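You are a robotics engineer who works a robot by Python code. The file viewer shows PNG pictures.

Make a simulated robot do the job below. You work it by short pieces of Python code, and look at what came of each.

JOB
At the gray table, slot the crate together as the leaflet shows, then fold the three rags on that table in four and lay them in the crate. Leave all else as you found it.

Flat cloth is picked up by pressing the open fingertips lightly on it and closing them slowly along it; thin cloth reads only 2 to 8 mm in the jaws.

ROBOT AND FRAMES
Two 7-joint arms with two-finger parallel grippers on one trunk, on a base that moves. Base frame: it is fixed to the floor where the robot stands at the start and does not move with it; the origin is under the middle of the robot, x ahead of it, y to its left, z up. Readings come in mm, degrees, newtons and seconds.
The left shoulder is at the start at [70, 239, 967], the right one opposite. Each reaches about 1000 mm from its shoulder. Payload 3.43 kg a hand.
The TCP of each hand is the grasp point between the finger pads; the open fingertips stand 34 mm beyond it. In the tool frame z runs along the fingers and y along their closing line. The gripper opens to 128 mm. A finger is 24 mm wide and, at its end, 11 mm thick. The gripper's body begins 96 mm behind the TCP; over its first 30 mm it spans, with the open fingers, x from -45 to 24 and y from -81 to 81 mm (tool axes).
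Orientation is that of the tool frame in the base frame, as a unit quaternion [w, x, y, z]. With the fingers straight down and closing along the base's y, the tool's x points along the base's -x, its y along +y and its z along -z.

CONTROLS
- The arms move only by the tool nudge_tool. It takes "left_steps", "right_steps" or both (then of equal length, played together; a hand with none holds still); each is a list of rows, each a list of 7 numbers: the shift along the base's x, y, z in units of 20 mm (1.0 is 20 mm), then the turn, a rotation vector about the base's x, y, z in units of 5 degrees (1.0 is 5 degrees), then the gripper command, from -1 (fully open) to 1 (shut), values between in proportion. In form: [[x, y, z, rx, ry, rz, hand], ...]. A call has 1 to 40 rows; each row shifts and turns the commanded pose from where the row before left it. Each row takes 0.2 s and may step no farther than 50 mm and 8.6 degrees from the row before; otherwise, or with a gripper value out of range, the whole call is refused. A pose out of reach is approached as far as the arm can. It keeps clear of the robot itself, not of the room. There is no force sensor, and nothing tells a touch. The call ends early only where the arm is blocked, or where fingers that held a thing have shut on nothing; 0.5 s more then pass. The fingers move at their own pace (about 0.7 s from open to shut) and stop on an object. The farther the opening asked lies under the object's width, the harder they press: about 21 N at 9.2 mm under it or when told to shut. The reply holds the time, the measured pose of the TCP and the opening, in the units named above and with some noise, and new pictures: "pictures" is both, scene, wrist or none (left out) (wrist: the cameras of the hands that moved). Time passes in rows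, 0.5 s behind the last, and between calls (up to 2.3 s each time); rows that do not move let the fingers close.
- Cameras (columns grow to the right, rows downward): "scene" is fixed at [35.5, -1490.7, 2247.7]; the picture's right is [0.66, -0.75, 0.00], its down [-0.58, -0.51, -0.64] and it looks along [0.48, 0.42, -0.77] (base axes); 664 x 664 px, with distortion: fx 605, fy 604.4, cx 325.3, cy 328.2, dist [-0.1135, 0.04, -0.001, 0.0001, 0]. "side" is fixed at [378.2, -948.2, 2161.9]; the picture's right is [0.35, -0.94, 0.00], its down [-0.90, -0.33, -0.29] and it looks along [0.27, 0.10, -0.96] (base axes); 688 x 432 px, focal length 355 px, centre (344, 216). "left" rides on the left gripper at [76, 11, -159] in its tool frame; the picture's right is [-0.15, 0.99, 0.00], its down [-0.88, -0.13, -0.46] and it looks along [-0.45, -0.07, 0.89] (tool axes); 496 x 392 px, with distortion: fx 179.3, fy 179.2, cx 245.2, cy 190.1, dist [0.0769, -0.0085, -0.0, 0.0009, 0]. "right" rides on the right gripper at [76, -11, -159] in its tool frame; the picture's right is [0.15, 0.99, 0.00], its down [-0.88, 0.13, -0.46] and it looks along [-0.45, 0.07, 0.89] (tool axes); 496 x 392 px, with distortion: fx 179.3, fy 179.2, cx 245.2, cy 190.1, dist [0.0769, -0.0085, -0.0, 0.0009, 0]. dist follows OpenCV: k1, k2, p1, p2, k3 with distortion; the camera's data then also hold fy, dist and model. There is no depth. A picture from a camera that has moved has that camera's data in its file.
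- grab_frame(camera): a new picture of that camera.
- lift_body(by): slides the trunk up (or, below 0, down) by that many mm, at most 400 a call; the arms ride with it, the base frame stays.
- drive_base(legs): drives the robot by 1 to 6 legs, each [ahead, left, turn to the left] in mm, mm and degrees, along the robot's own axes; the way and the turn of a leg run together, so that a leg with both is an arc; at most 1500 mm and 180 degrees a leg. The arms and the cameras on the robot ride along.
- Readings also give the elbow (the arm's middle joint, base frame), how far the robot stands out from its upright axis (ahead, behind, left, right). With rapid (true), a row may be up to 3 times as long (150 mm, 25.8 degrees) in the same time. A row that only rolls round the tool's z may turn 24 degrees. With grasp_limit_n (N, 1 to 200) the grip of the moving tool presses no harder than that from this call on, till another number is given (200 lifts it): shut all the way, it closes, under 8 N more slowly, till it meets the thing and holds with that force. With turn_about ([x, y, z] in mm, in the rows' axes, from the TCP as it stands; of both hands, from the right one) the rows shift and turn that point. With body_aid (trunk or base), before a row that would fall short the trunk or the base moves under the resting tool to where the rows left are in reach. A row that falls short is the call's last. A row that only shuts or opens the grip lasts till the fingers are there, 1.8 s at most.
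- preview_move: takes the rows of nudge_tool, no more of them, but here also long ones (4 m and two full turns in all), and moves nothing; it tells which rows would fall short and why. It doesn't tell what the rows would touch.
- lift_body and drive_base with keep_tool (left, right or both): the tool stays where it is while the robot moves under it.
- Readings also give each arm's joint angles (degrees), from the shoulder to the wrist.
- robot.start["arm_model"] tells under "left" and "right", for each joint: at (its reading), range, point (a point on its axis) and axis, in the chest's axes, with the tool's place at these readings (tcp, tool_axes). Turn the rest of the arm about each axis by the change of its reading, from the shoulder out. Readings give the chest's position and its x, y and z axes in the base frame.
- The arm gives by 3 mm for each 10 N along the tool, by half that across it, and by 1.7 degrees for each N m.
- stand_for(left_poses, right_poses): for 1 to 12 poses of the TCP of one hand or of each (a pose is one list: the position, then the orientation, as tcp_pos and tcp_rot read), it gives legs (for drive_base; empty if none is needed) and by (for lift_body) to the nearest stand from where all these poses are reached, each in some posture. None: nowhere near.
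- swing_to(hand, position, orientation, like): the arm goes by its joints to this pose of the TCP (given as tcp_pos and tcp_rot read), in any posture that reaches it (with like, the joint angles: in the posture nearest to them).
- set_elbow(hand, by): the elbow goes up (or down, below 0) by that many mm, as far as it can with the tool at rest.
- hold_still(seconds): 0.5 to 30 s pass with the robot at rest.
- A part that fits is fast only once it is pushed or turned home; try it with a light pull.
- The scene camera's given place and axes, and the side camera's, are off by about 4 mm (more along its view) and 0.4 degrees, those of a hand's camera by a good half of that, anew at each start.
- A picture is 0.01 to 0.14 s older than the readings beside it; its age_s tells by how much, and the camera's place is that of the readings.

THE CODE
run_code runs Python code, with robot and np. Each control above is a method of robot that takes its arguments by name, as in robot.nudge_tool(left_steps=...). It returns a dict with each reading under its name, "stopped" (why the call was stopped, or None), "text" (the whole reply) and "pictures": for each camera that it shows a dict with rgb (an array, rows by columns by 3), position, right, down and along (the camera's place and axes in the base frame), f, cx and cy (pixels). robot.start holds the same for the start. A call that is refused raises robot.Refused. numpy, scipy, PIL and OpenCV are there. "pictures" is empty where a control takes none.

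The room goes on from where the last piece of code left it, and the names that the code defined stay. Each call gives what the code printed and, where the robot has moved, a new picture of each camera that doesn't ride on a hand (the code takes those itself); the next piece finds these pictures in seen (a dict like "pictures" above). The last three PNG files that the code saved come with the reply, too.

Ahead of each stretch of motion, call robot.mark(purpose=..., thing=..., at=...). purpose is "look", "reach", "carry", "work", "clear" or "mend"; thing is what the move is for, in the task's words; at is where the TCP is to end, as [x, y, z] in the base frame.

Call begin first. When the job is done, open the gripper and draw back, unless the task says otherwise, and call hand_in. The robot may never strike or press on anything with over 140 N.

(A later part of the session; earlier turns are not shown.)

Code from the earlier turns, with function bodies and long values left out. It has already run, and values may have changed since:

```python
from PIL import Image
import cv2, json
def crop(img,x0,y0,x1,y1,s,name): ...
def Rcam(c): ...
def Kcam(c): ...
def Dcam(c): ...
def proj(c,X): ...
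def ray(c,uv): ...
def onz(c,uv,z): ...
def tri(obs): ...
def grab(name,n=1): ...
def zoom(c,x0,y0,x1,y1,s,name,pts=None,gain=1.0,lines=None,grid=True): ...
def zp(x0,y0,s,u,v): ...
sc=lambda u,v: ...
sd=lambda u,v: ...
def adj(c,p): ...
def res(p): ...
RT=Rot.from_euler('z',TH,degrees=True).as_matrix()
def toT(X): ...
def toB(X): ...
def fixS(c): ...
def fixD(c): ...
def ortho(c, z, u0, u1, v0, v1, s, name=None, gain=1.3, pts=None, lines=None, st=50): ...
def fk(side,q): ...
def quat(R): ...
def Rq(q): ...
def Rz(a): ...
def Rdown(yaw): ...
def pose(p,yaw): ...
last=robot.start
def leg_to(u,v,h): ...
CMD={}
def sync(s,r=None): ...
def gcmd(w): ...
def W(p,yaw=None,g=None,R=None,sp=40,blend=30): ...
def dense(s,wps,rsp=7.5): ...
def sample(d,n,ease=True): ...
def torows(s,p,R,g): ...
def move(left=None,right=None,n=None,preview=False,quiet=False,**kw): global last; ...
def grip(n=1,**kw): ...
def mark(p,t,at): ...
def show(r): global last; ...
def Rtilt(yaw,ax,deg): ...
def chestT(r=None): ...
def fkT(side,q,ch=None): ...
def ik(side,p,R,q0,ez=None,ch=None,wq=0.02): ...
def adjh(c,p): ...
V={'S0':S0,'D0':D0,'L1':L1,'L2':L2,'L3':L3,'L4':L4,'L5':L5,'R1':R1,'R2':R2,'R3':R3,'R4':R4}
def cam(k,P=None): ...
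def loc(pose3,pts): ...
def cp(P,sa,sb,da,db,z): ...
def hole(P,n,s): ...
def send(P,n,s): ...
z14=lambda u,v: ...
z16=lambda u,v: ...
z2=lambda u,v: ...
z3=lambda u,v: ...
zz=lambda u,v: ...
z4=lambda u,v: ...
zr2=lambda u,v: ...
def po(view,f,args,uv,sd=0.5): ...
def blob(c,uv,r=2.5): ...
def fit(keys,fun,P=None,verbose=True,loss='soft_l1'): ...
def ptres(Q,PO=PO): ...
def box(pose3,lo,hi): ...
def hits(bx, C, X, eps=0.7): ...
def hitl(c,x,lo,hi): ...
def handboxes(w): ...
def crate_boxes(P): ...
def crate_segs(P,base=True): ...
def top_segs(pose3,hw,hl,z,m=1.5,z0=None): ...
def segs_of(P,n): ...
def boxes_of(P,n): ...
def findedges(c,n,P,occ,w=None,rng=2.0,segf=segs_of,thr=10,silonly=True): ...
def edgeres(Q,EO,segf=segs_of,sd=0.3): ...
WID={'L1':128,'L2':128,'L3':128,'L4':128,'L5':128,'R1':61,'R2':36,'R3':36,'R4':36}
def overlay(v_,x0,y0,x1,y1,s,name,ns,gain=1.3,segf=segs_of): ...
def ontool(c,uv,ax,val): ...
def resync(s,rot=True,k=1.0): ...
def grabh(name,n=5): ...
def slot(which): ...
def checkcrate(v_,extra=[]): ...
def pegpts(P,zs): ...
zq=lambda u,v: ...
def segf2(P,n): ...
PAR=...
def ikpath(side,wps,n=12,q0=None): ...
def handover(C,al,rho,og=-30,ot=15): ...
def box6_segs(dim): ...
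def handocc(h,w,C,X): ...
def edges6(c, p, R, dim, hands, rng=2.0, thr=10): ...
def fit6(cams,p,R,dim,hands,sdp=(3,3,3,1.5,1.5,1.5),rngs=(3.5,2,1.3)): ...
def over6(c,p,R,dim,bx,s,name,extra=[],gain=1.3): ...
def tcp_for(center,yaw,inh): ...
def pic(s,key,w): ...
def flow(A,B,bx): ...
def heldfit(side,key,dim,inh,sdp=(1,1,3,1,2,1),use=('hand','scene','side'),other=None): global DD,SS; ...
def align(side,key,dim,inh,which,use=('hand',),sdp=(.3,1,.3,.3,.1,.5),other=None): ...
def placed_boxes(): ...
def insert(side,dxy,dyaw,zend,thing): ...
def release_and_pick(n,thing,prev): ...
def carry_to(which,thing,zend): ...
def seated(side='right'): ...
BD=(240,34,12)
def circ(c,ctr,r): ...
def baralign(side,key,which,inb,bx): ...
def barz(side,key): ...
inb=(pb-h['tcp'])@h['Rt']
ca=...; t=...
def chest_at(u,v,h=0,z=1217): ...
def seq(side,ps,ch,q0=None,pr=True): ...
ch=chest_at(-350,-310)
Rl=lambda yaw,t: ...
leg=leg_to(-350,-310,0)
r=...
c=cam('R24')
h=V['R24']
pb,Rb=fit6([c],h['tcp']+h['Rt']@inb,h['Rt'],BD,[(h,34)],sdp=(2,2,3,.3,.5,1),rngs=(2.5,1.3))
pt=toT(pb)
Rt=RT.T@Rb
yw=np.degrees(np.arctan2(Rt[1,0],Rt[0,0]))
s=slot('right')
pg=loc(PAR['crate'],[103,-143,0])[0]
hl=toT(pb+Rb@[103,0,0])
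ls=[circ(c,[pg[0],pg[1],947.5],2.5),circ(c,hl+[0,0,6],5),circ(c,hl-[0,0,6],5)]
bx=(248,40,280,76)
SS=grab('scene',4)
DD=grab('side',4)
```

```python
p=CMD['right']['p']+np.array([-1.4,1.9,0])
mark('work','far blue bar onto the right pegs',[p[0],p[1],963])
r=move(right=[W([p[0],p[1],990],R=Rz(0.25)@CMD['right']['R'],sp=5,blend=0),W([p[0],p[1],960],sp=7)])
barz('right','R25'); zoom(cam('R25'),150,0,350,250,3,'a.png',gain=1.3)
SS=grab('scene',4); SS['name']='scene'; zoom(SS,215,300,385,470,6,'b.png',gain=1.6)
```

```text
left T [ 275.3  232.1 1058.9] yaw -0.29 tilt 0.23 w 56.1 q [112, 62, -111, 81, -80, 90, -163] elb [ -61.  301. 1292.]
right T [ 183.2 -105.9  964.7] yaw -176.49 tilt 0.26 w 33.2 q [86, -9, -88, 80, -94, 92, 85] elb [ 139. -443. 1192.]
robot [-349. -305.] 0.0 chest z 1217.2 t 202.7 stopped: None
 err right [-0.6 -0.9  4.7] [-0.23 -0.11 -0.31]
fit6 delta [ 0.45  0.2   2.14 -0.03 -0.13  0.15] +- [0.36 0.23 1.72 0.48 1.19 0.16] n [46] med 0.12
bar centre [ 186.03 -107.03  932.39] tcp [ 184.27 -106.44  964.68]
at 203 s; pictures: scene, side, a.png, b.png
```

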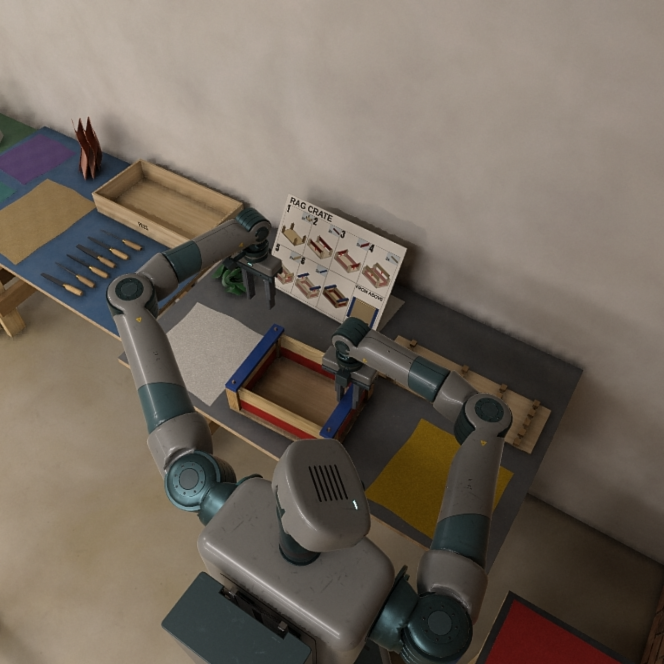

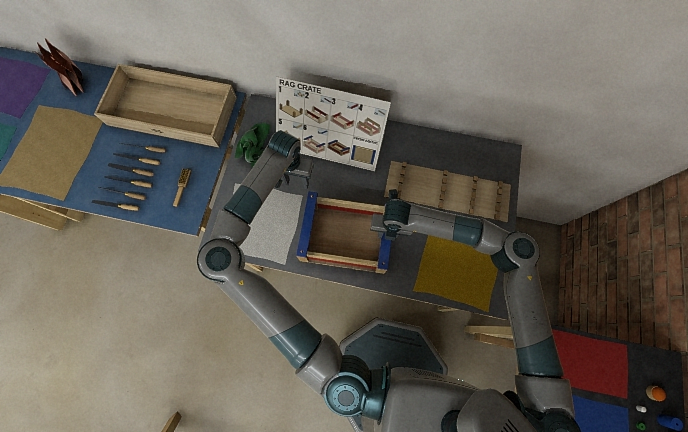

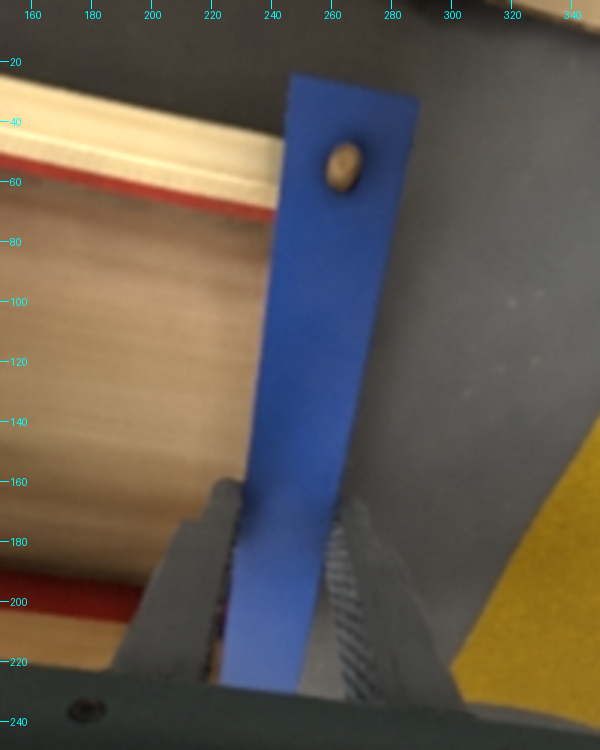

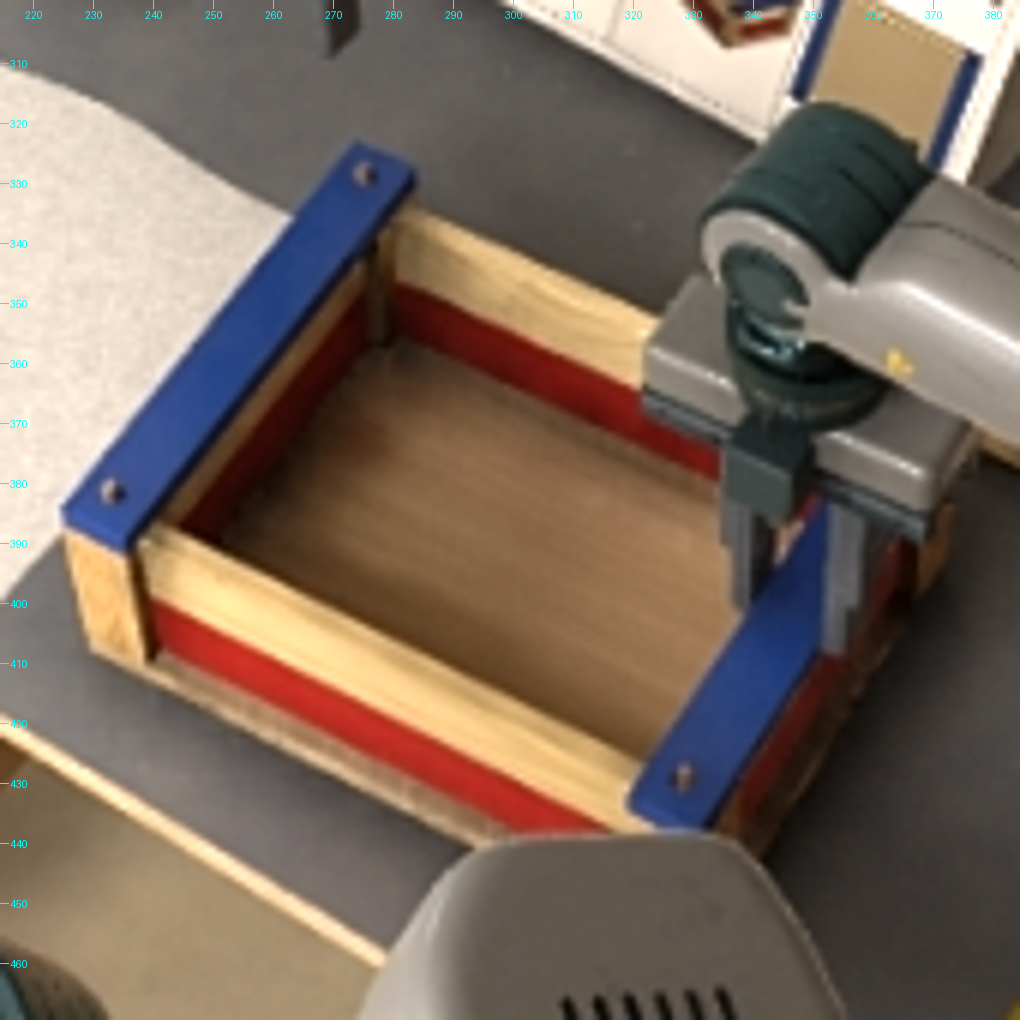

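```python
def outline(c,maskf,u0,u1,v0,v1,z=825,s=1):
    im=ortho(c,z,u0,u1,v0,v1,s); m=maskf(im.astype(int)).astype(np.uint8)
    m=cv2.morphologyEx(m,cv2.MORPH_OPEN,np.ones((3,3),np.uint8))
    cs,_=cv2.findContours(m,cv2.RETR_EXTERNAL,cv2.CHAIN_APPROX_NONE); k=max(cs,key=cv2.contourArea)[:,0,:].astype(float)
    P=np.stack([u1-(k[:,1]+.5)/s,v1-(k[:,0]+.5)/s],1); return P,cv2.contourArea(k.astype(np.float32))/s/s
yel=lambda im:(im[...,0]-im[...,2]>40)&(im[...,1]-im[...,2]>25)&(im[...,2]<0.4*im[...,0])
gry=lambda im:(im.min(2)>105)&(im.max(2)-im.min(2)<35)
def corners(P):
    return np.array([P[np.argmax(P@d)] for d in np.array([[-1,1],[-1,-1],[1,-1],[1,1.]])])
for k in('S0','D0'):
    P,A=outline(cam(k),yel,-10,350,-590,-200); C=corners(P); print(k,'yellow',C.tolist(),A,np.linalg.norm(C-np.roll(C,1,0),axis=1).round())
    for u in(50,100,160,220,270): q=P[np.abs(P[:,0]-u)<1]; print('   u',u,q[:,1].min(),q[:,1].max(),(q[:,1].min()+q[:,1].max())/2)
    q=P[np.abs(P[:,1]+400)<1]; print('   v-400',q[:,0].min(),q[:,0].max())
P,A=outline(cam('D0'),gry,5,350,215,570); C=corners(P); print('gray',C.tolist(),A,np.linalg.norm(C-np.roll(C,1,0),axis=1).round())
for u in(50,100,160,220,270): q=P[np.abs(P[:,0]-u)<1]; print('   u',u,q[:,1].min(),q[:,1].max(),(q[:,1].min()+q[:,1].max())/2)
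q=P[np.abs(P[:,1]-380)<1]; print('   v380',q[:,0].min(),q[:,0].max())
ortho(cam('L20'),825,-20,350,200,600,2.5,'a.png',gain=0.9)
```

```text
S0 yellow [[30.5, -249.5], [9.5, -524.5], [287.5, -547.5], [306.5, -275.5]] 76638.5 [277. 276. 279. 273.]
   u 50 -529.5 -253.5 -391.5
   u 100 -536.5 -258.5 -397.5
   u 160 -545.5 -263.5 -404.5
   u 220 -546.5 -271.5 -409.0
   u 270 -548.5 -273.5 -411.0
   v-400 24.5 307.5
D0 yellow [[30.5, -252.5], [13.5, -522.5], [286.5, -545.5], [306.5, -276.5]] 75291.0 [277. 271. 274. 270.]
   u 50 -526.5 -252.5 -389.5
   u 100 -533.5 -258.5 -396.0
   u 160 -542.5 -262.5 -402.5
   u 220 -543.5 -270.5 -407.0
   u 270 -546.5 -273.5 -410.0
   v-400 27.5 306.5
gray [[16.5, 517.5], [21.5, 241.5], [301.5, 240.5], [297.5, 518.5]] 76287.5 [281. 276. 280. 278.]
   u 50 240.5 514.5 377.5
   u 100 240.5 514.5 377.5
   u 160 233.5 513.5 373.5
   u 220 236.5 511.5 374.0
   u 270 240.5 514.5 377.5
   v380 26.5 306.5
at 203 s; pictures: a.png
```

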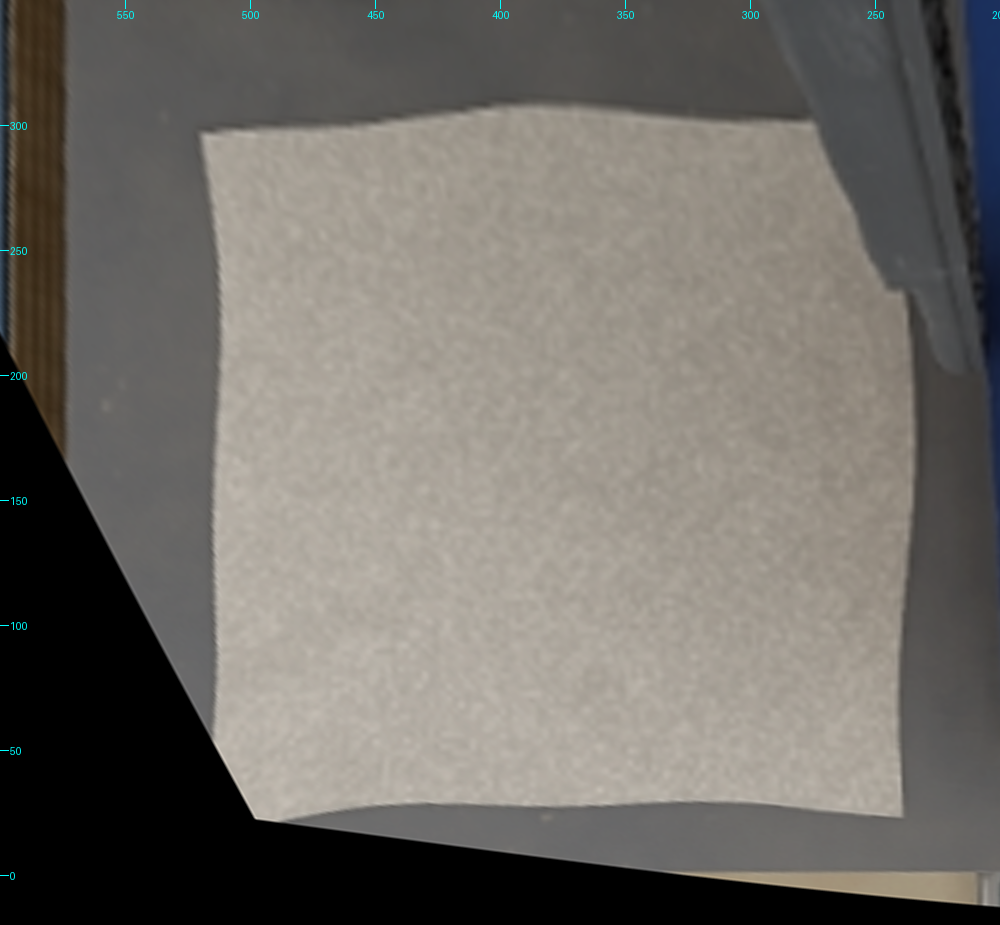

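```python
mark('clear','far blue bar',[p[0],p[1],1020]); r=grip(right=52)
yw=-4.9; A_=np.array([51,-390.5]); B_=np.array([282,-410.])
mark('reach','yellow rag',[*B_,858])
wr=[W([p[0],p[1],1022],sp=36,blend=20),W([*B_,1000],180+yw,52,sp=46,blend=50),W([*B_,875],sp=12)]
wl=[W([70,-20,1050],0,sp=42,blend=100),W([A_[0],A_[1]+30,1010],yw,52,sp=42,blend=50),W([*A_,875],sp=30)]
r=move(left=wl,right=wr,preview=True)
def simgap(wl,wr,n=24):
    a=sample(dense('left',wl),n)[0]; b=sample(dense('right',wr),n)[0]; print(np.round(np.abs(a-b)[:,:2]).astype(int).tolist())
simgap(wl,wr)
```

```text
left T [ 275.7  232.2 1058.7] yaw -0.29 tilt 0.11 w 56.1 q [112, 62, -111, 81, -80, 90, -163] elb [ -61.  300. 1291.]
right T [ 182.3 -106.   959.6] yaw -176.03 tilt 0.26 w 52.1 q [86, -9, -88, 80, -95, 92, 85] elb [ 139. -444. 1189.]
robot [-349. -305.] 0.0 chest z 1216.9 t 203.7 stopped: None
22 rows: every row is in reach
[[79, 322], [56, 294], [26, 286], [8, 292], [42, 298], [76, 303], [110, 309], [141, 313], [169, 314], [192, 314], [210, 310], [215, 281], [219, 248], [221, 214], [224, 178], [226, 142], [228, 106], [230, 71], [231, 49], [231, 39], [231, 33], [231, 28], [231, 22], [231, 20]]
at 204 s; pictures: scene, side
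```

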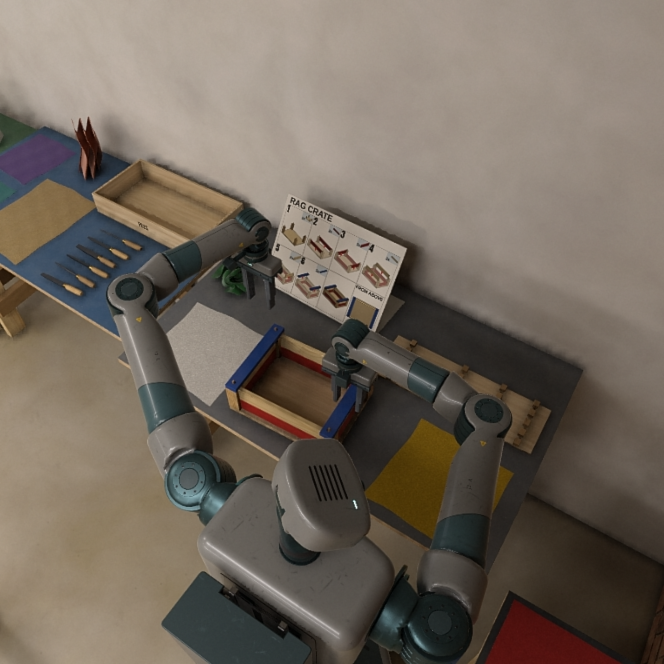

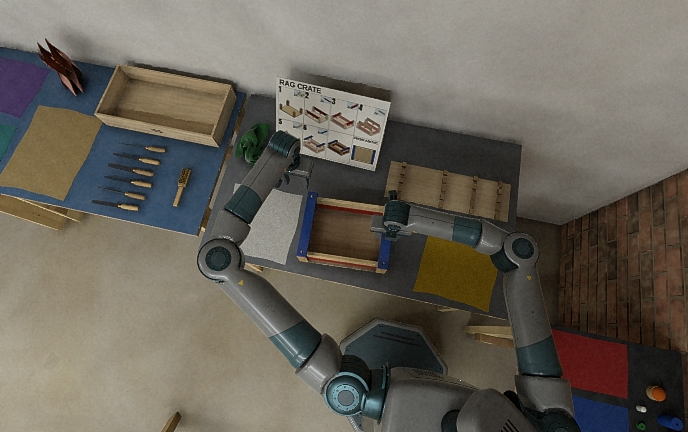

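```python
r=move(left=wl,right=wr)
cl=pic('left','L27',52); cr=pic('right','R26',52)
ortho(cl,825,-20,340,-600,-200,2,'a.png',gain=1.1,pts=[A_,B_]); ortho(cr,825,-20,340,-600,-200,2,'b.png',gain=1.1,pts=[A_,B_])
```

```text
left T [  50.8 -392.4  875.9] yaw -4.99 tilt 0.11 w 53.0 q [96, -1, -112, 115, -95, 67, -69] elb [ 150.  -98. 1246.]
right T [ 281.8 -410.2  874.1] yaw 175.35 tilt 0.26 w 52.1 q [79, 26, -89, 93, -101, 87, 71] elb [ 112. -703. 1139.]
robot [-349. -305.] 0.0 chest z 1216.8 t 209.4 stopped: None
 err left [-0.2 -1.9  0.9] [-0.01 -0.11 -0.09]
 err right [-0.2 -0.2 -0.9] [-0.24 -0.09  0.25]
at 209 s; pictures: scene, side, a.png, b.png
```

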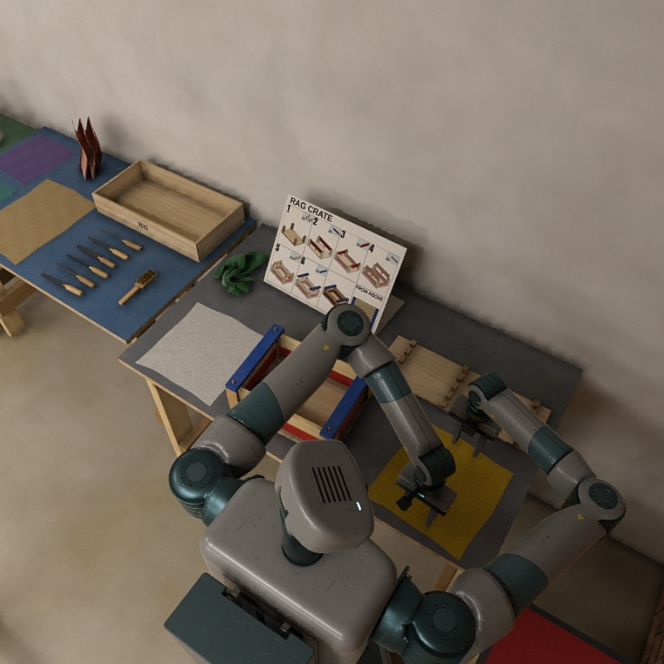

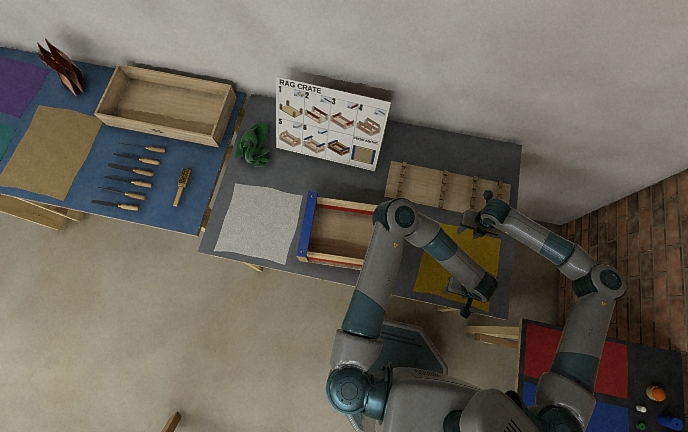

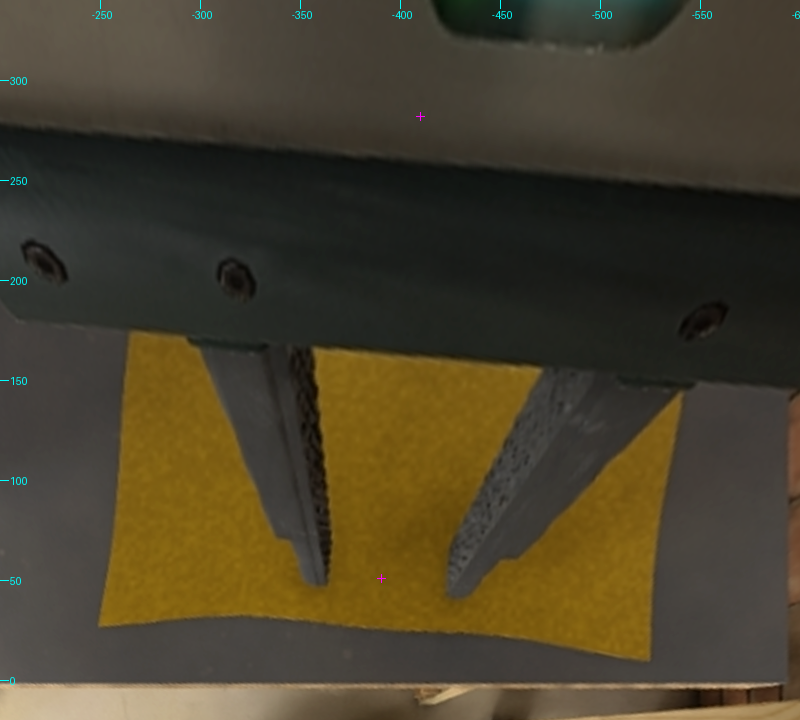

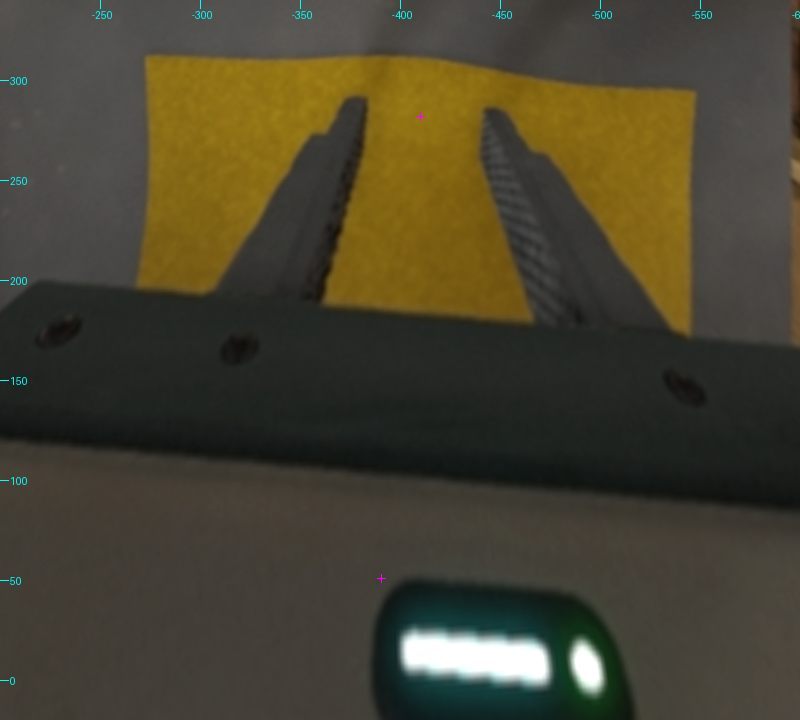

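```python
resync('left',rot=False); resync('right',rot=False)
r=move(left=[W([A_[0],A_[1]+0.5,857.5],sp=7)],right=[W([*B_,857.5],sp=7)])
```

```text
resync left [-0.31 -1.96  0.92] [-0.06 -0.08 -0.11]
resync right [ 1.08 -0.88 -1.06] [-0.13 -0.09  0.18]
left T [  50.8 -389.8  857.6] yaw -4.99 tilt 0.11 w 53.0 q [95, -1, -114, 115, -97, 66, -69] elb [ 149.  -99. 1237.]
right T [ 280.7 -409.9  858.2] yaw 175.24 tilt 0.26 w 52.1 q [78, 26, -89, 92, -102, 86, 71] elb [ 111. -702. 1130.]
robot [-349. -305.] 0.0 chest z 1215.2 t 210.7 stopped: None
 err left [-0.2  0.2  0.1] [-0.01 -0.11 -0.09]
 err right [-1.3  0.1  0.7] [-0.24 -0.09  0.14]
at 211 s; pictures: scene, side
```

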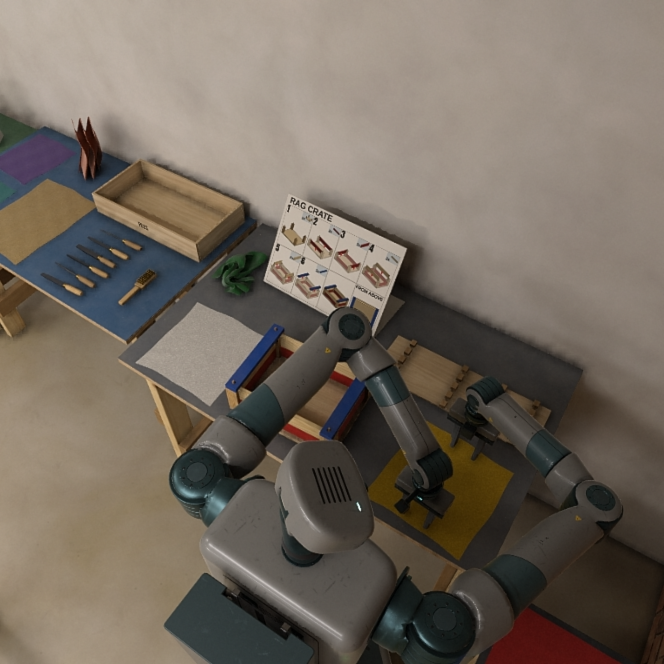

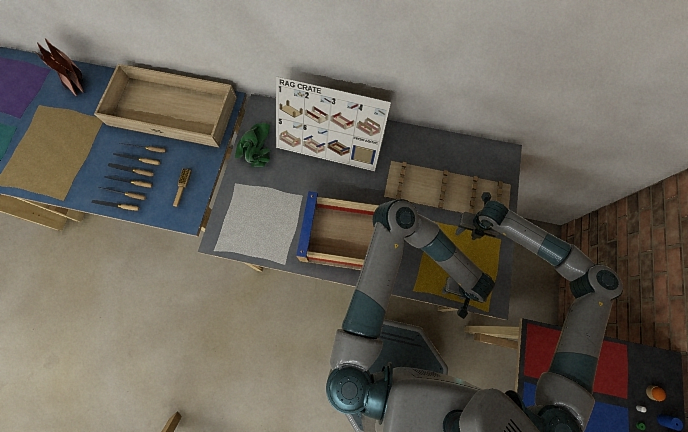

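```python
def pinch(sides,w0,dz=0,step=6.5):
    ws=list(np.linspace(w0,14,max(2,int(round((w0-14)/step))+1))[1:])+[0,0,0]
    rows=([[0,0,dz/20,0,0,0,gcmd(w0)],[0,0,0,0,0,0,gcmd(w0)]] if dz else [])+[[0,0,0,0,0,0,gcmd(w)] for w in ws]
    r=robot.nudge_tool(**{s+'_steps':rows for s in sides})
    for s in sides: CMD[s]['g']=0.; CMD[s]['p']=CMD[s]['p']+[0,0,dz]
    show(r)
    for s in sides: print(' err',s,(toT(r[s+'_tcp_pos'])-CMD[s]['p']).round(1))
    return r
r=pinch(['left','right'],52,dz=-2)
cl=pic('left','L28',5); cr=pic('right','R27',5)
zoom(cl,100,80,400,250,3,'a.png',gain=1.3); zoom(cr,100,80,400,250,3,'b.png',gain=1.3)
```

```text
left T [  51.6 -389.6  855.7] yaw -5.11 tilt 0.23 w 1.9 q [94, -1, -114, 114, -96, 66, -69] elb [ 149. -100. 1235.]
right T [ 280.7 -409.8  855.7] yaw 175.24 tilt 0.23 w 0.0 q [77, 26, -89, 92, -102, 86, 71] elb [ 111. -701. 1128.]
robot [-349. -305.] 0.0 chest z 1215.2 t 224.6 stopped: None
 err left [0.6 0.4 0.2]
 err right [-1.3  0.2  0.2]
at 225 s; pictures: scene, side, a.png, b.png
```

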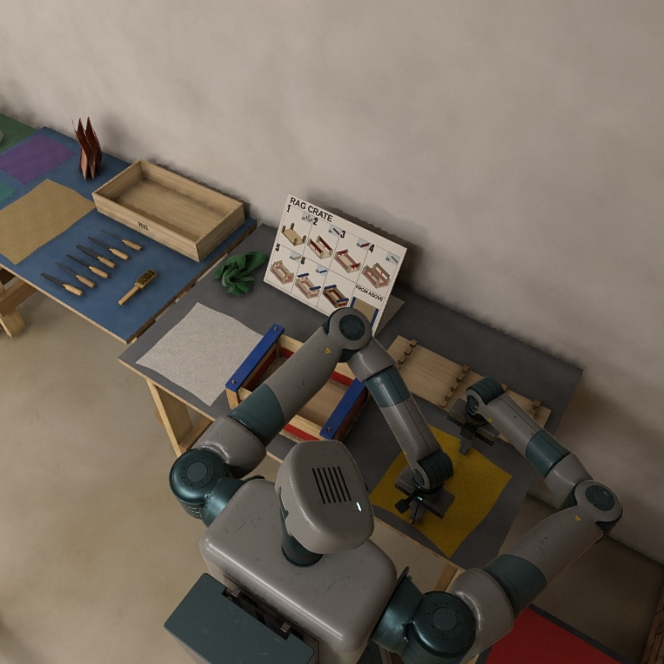

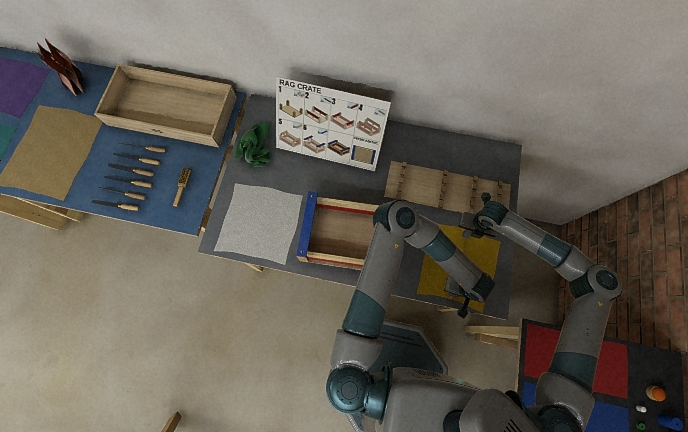

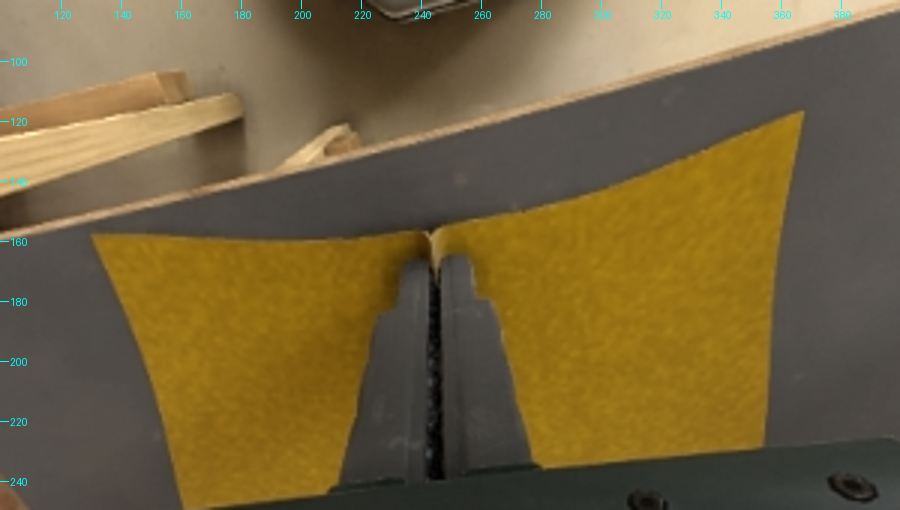

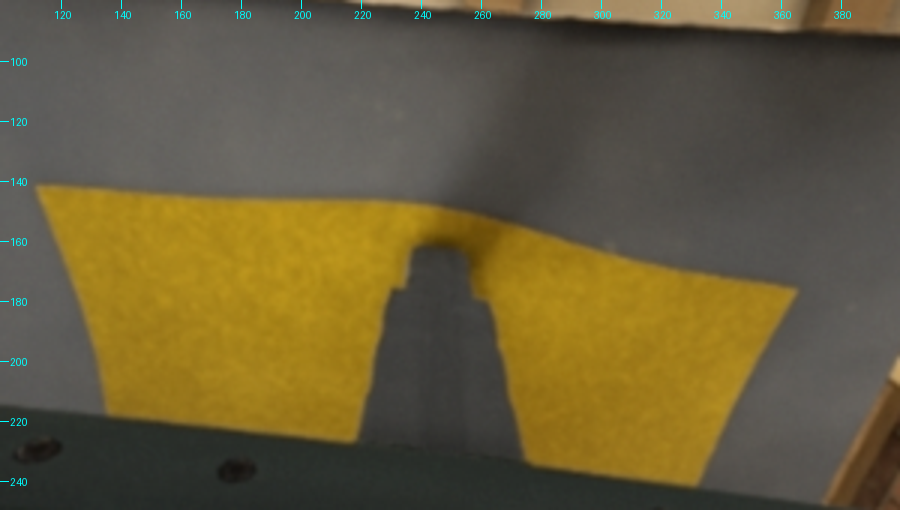

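```python
def pinch(sides,w0,dz=0,step=7):
    ws=list(np.linspace(w0,14,max(2,int(round((w0-14)/step))+1))[1:])
    rows=([[0,0,dz/20,0,0,0,gcmd(w0)]] if dz else [])
    rows+=[[0,0,0.005*(-1)**i,0,0,0,gcmd(w)] for i,w in enumerate(ws)]
    rows+=[[0,0,-0.005*(len(ws)%2),0,0,0,1.0],[0,0,0,0,0,0,1.0]]
    r=robot.nudge_tool(**{s+'_steps':rows for s in sides})
    for s in sides: CMD[s]['g']=0.; CMD[s]['p']=CMD[s]['p']+[0,0,dz]
    show(r)
    for s in sides: print(' err',s,(toT(r[s+'_tcp_pos'])-CMD[s]['p']).round(1))
    return r
mark('mend','yellow rag',[*B_,853])
r=move(right=[W([*B_,859],g=50,sp=2)],quiet=True)
r=move(right=[W([*B_,852.5],sp=4)])
r=pinch(['right'],50)
cr=pic('right','R27',5); zoom(cr,100,80,400,250,3,'b.png',gain=1.3)
```

```text
err right [-1.1 -0.1  0.4] [-0.1   0.13  0.14]
left T [  51.3 -388.9  855.5] yaw -5.11 tilt 0.23 w 1.9 q [94, -1, -115, 114, -97, 66, -69] elb [ 149.  -99. 1235.]
right T [ 280.3 -409.7  854.8] yaw 175.24 tilt 0.16 w 49.9 q [77, 26, -89, 92, -102, 86, 71] elb [ 111. -701. 1127.]
robot [-349. -305.] 0.0 chest z 1215.3 t 226.0 stopped: None
 err right [-1.7  0.3  2.3] [-0.1   0.13  0.14]
left T [  51.3 -388.9  855.5] yaw -5.11 tilt 0.23 w 1.9 q [94, -1, -115, 114, -97, 66, -69] elb [ 149.  -99. 1235.]
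right T [ 280.6 -409.6  854.6] yaw 175.35 tilt 0.23 w 1.9 q [77, 26, -89, 92, -102, 85, 71] elb [ 110. -702. 1127.]
robot [-349. -305.] 0.0 chest z 1215.3 t 228.8 stopped: None
 err right [-1.4  0.4  2.1]
at 229 s; pictures: scene, side, b.png
```

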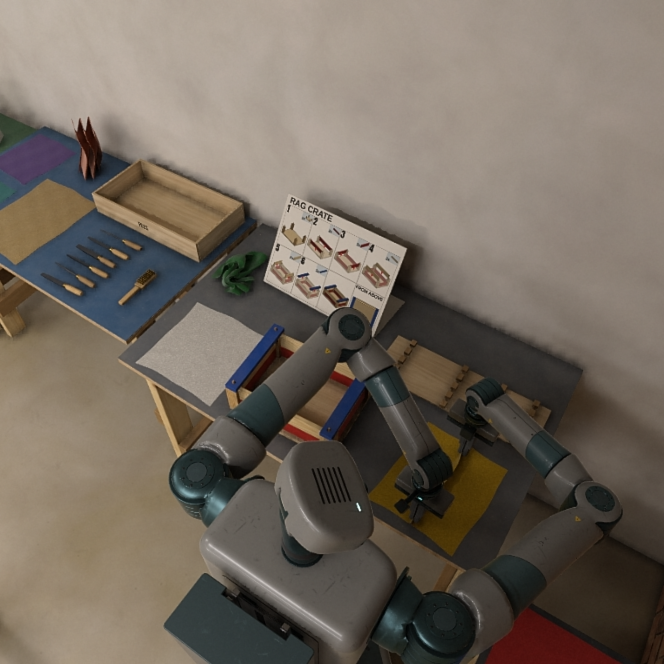

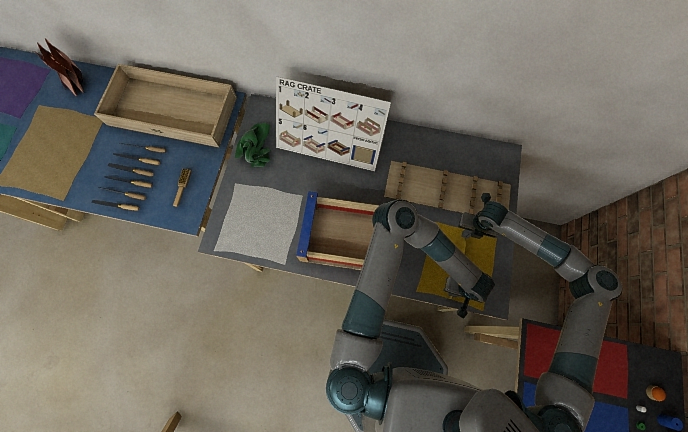

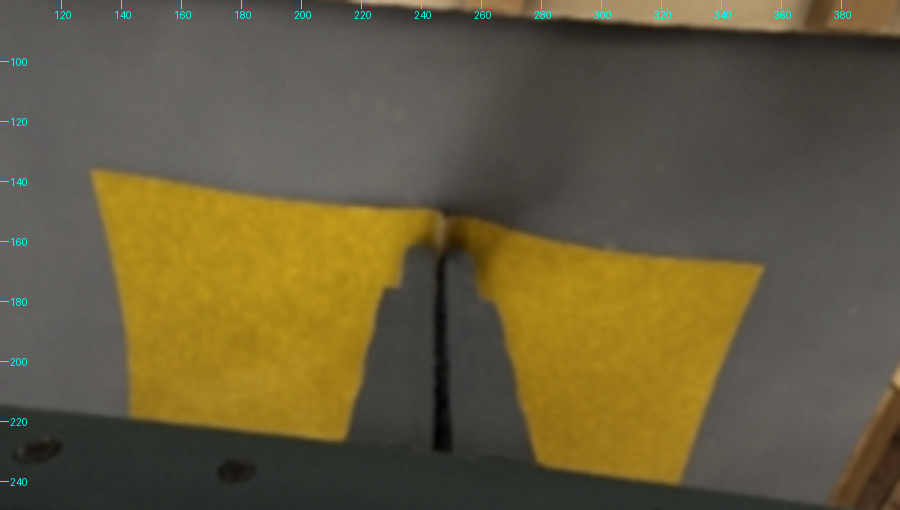

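```python
mark('work','yellow rag, first fold',[295,-500,992])
wl=[W([A_[0]+3,A_[1]-5,890],sp=14,blend=15),W([63,-500,992],0,sp=22)]
wr=[W([B_[0]+3,B_[1]-5,890],sp=14,blend=15),W([296,-500,992],180,sp=22)]
r=move(left=wl,right=wr,preview=True)
if 'every row' in r['text']:
    r=move(left=wl,right=wr)
    cl=pic('left','L29',2); cr=pic('right','R28',2)
    zoom(cl,130,60,370,250,3,'a.png',gain=1.3); zoom(cr,130,60,370,250,3,'b.png',gain=1.3)
    SS=grab('scene',3); zoom(SS,380,380,560,570,5,'c.png',gain=1.5)
```

```text
11 rows: every row is in reach
left T [  63.9 -499.7  991.8] yaw -0.06 tilt 0.26 w 1.9 q [104, -11, -101, 99, -78, 75, -73] elb [ 125. -177. 1311.]
right T [ 294.5 -500.5  992.5] yaw -179.82 tilt 0.23 w 1.9 q [87, 36, -84, 95, -92, 95, 59] elb [  87. -767. 1204.]
robot [-349. -305.] 0.0 chest z 1216.6 t 231.6 stopped: None
 err left [ 0.9  0.3 -0.2] [ 0.24  0.1  -0.06]
 err right [-1.5 -0.5  0.5] [-0.23  0.02  0.18]
at 233 s; pictures: scene, side, a.png, b.png, c.png
```

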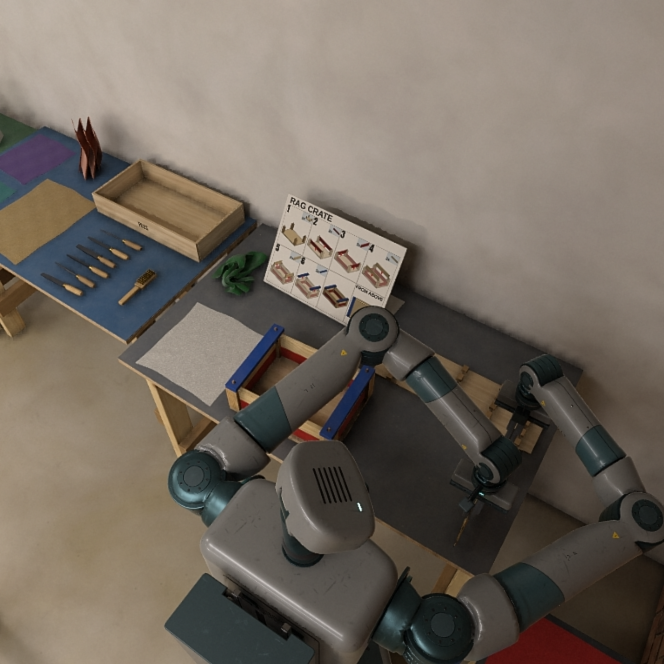

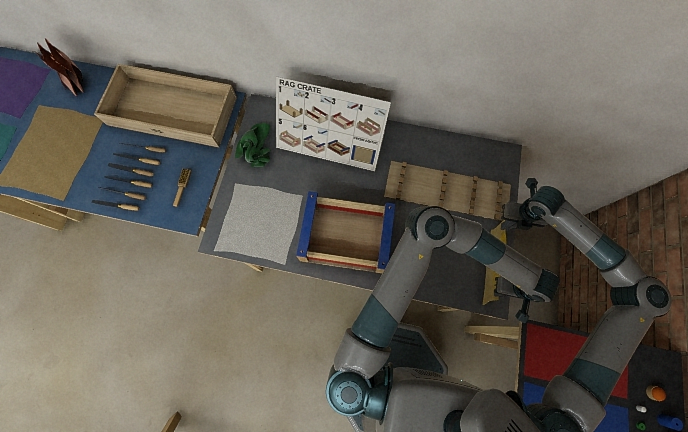

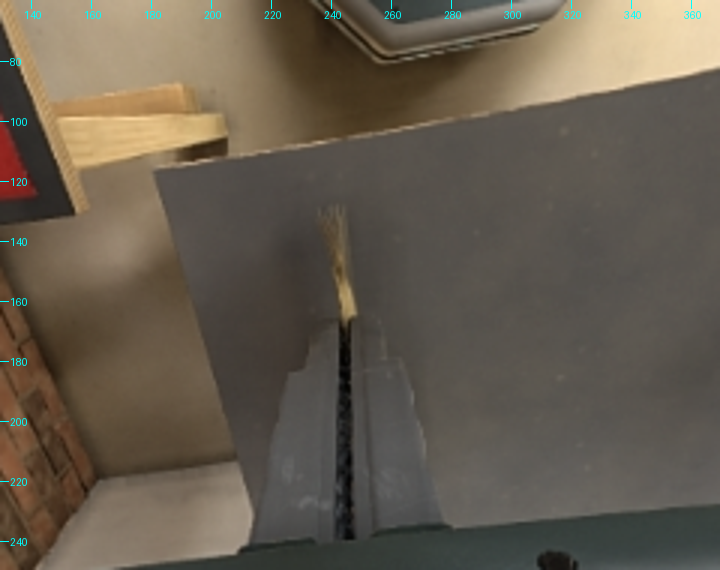

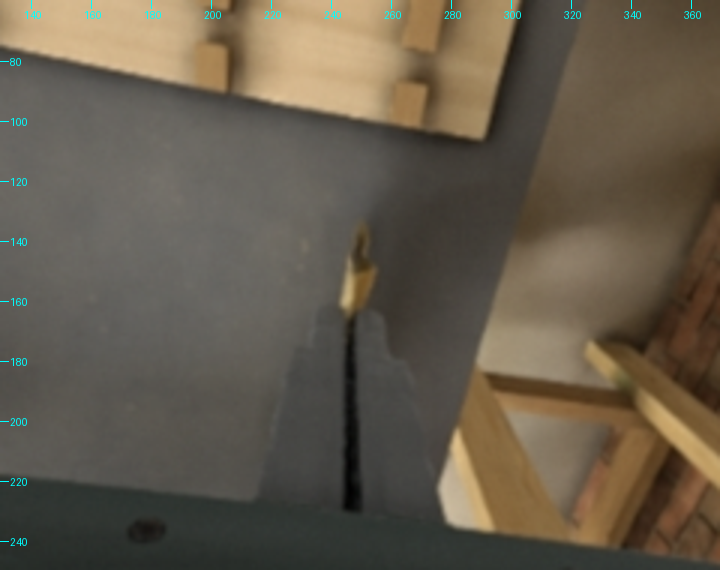

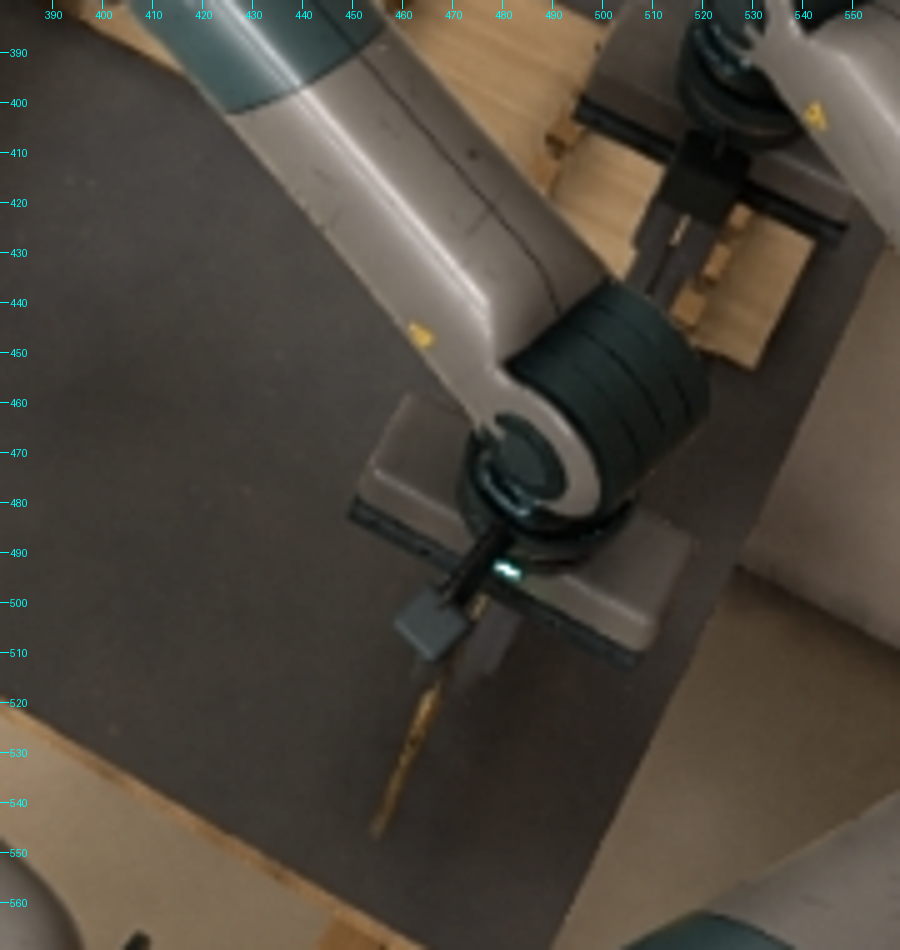

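```python
ZT=821.0
def tipW(u,v,h,R,**kw): return W(np.array([u,v,ZT+h])-34*(RT.T@R[:,2]),R=R,**kw)
def lay(u,yaw,v0,sg):
    # sg=+1: lay toward +v
    return [tipW(u,v0+sg*18,112,Rl(yaw,sg*6),sp=16,blend=10),tipW(u,v0+sg*85,58,Rl(yaw,sg*22),sp=16,blend=10),tipW(u,v0+sg*152,11,Rl(yaw,sg*35),sp=14)]
wl=lay(63,0,-500,1); wr=lay(296,180,-500,1)
mark('work','yellow rag, first fold',wr[-1]['p'])
r=move(left=wl,right=wr,preview=True)
if 'every row' in r['text']:
    r=move(left=wl,right=wr)
    cl=pic('left','L30',2); cr=pic('right','R29',2)
    zoom(cl,100,60,400,250,3,'a.png',gain=1.3); zoom(cr,100,60,400,250,3,'b.png',gain=1.3)
```

```text
16 rows: every row is in reach
left T [  63.5 -328.   860.6] yaw 0.25 tilt 35.02 w 1.9 q [82, 30, -112, 129, -124, 41, -70] elb [ 102.  127. 1155.]
right T [ 294.4 -328.8  860.6] yaw -179.83 tilt 35.14 w 2.2 q [85, -4, -110, 64, -99, 103, 70] elb [ 144. -478. 1170.]
robot [-349. -305.] 0.0 chest z 1218.5 t 237.3 stopped: None
 err left [0.5 0.5 0.7] [-0.02 -0.1   0.25]
 err right [-1.6 -0.3  0.7] [-0.14 -0.24  0.17]
at 237 s; pictures: scene, side, a.png, b.png
```

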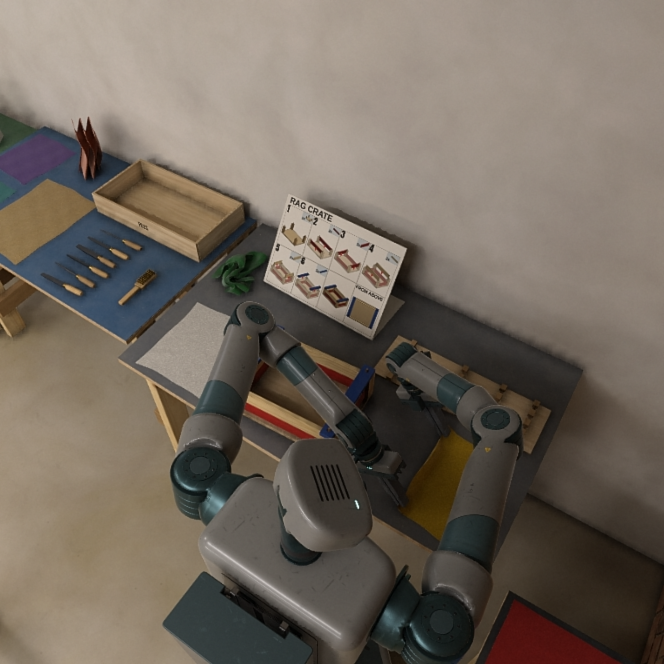

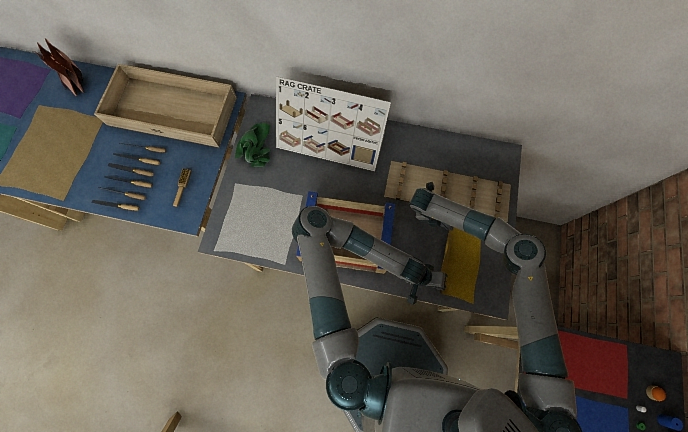

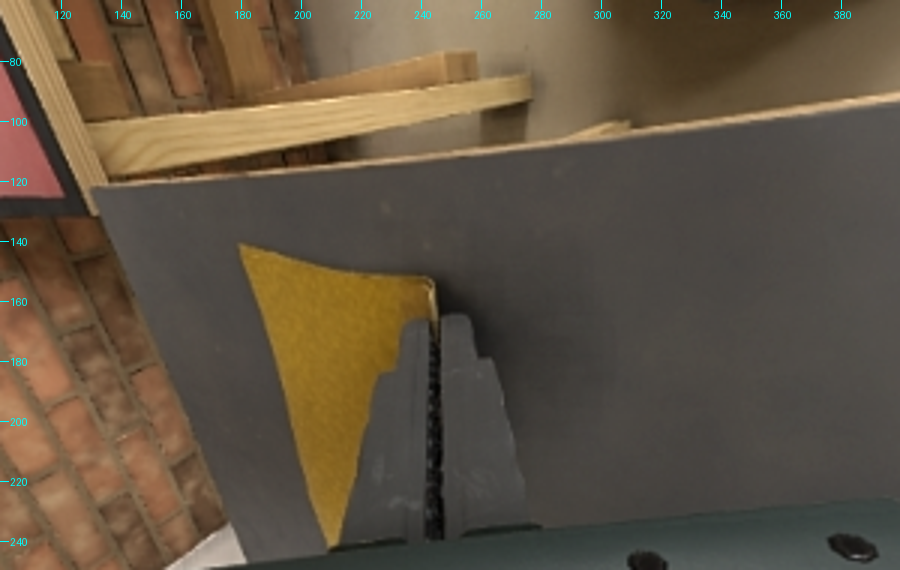

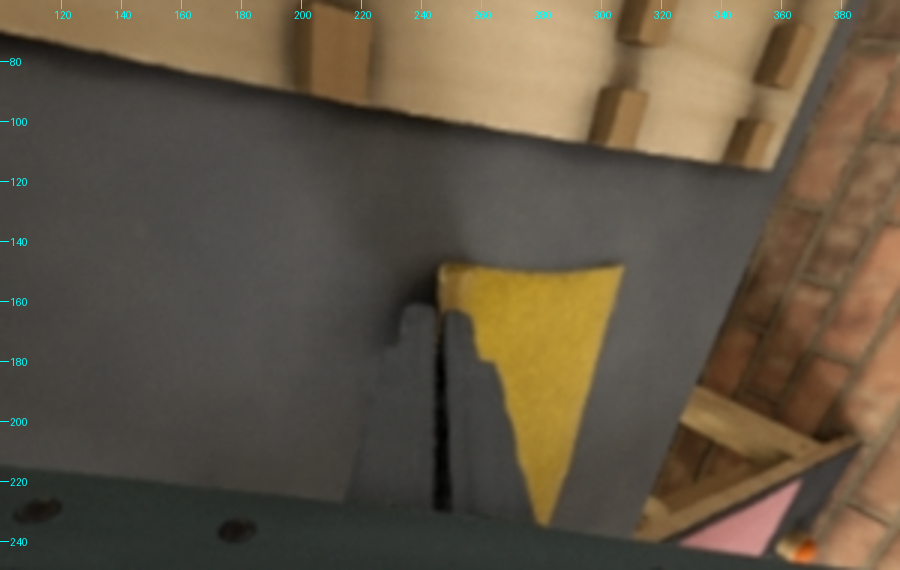

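```python
def letgo(u,yaw,v,sg):
    return [tipW(u,v+sg*2,17,Rl(yaw,sg*35),g=20,sp=3,blend=0),tipW(u,v+sg*32,30,Rl(yaw,sg*33),g=22,sp=14,blend=10),tipW(u,v+sg*20,130,Rl(yaw,sg*10),g=40,sp=25)]
wl=letgo(63,0,-348,1); wr=letgo(296,180,-348,1)
mark('clear','yellow rag',wr[-1]['p'])
r=move(left=wl,right=wr,preview=True)
if 'every row' in r['text']:
    r=move(left=wl,right=wr)
    cl=pic('left','L31',40); cr=pic('right','R30',40)
    ortho(cl,823,-20,340,-560,-240,2.5,'a.png',gain=1.2); ortho(cr,823,-20,340,-560,-240,2.5,'b.png',gain=1.2)
```

```text
10 rows: every row is in reach
left T [  63.1 -322.4  984.8] yaw 0.09 tilt 9.67 w 41.2 q [107, 16, -108, 128, -88, 61, -70] elb [ 126.   29. 1332.]
right T [ 294.2 -323.5  985.6] yaw 179.98 tilt 10.48 w 40.9 q [93, 10, -94, 82, -90, 96, 71] elb [ 149. -588. 1239.]
robot [-349. -305.] 0.0 chest z 1217.5 t 240.6 stopped: None
 err left [ 0.1 -0.3  0.3] [ 0.33 -0.1   0.1 ]
 err right [-1.8 -1.4  1.1] [-0.48 -0.06 -0.02]
at 241 s; pictures: scene, side, a.png, b.png
```

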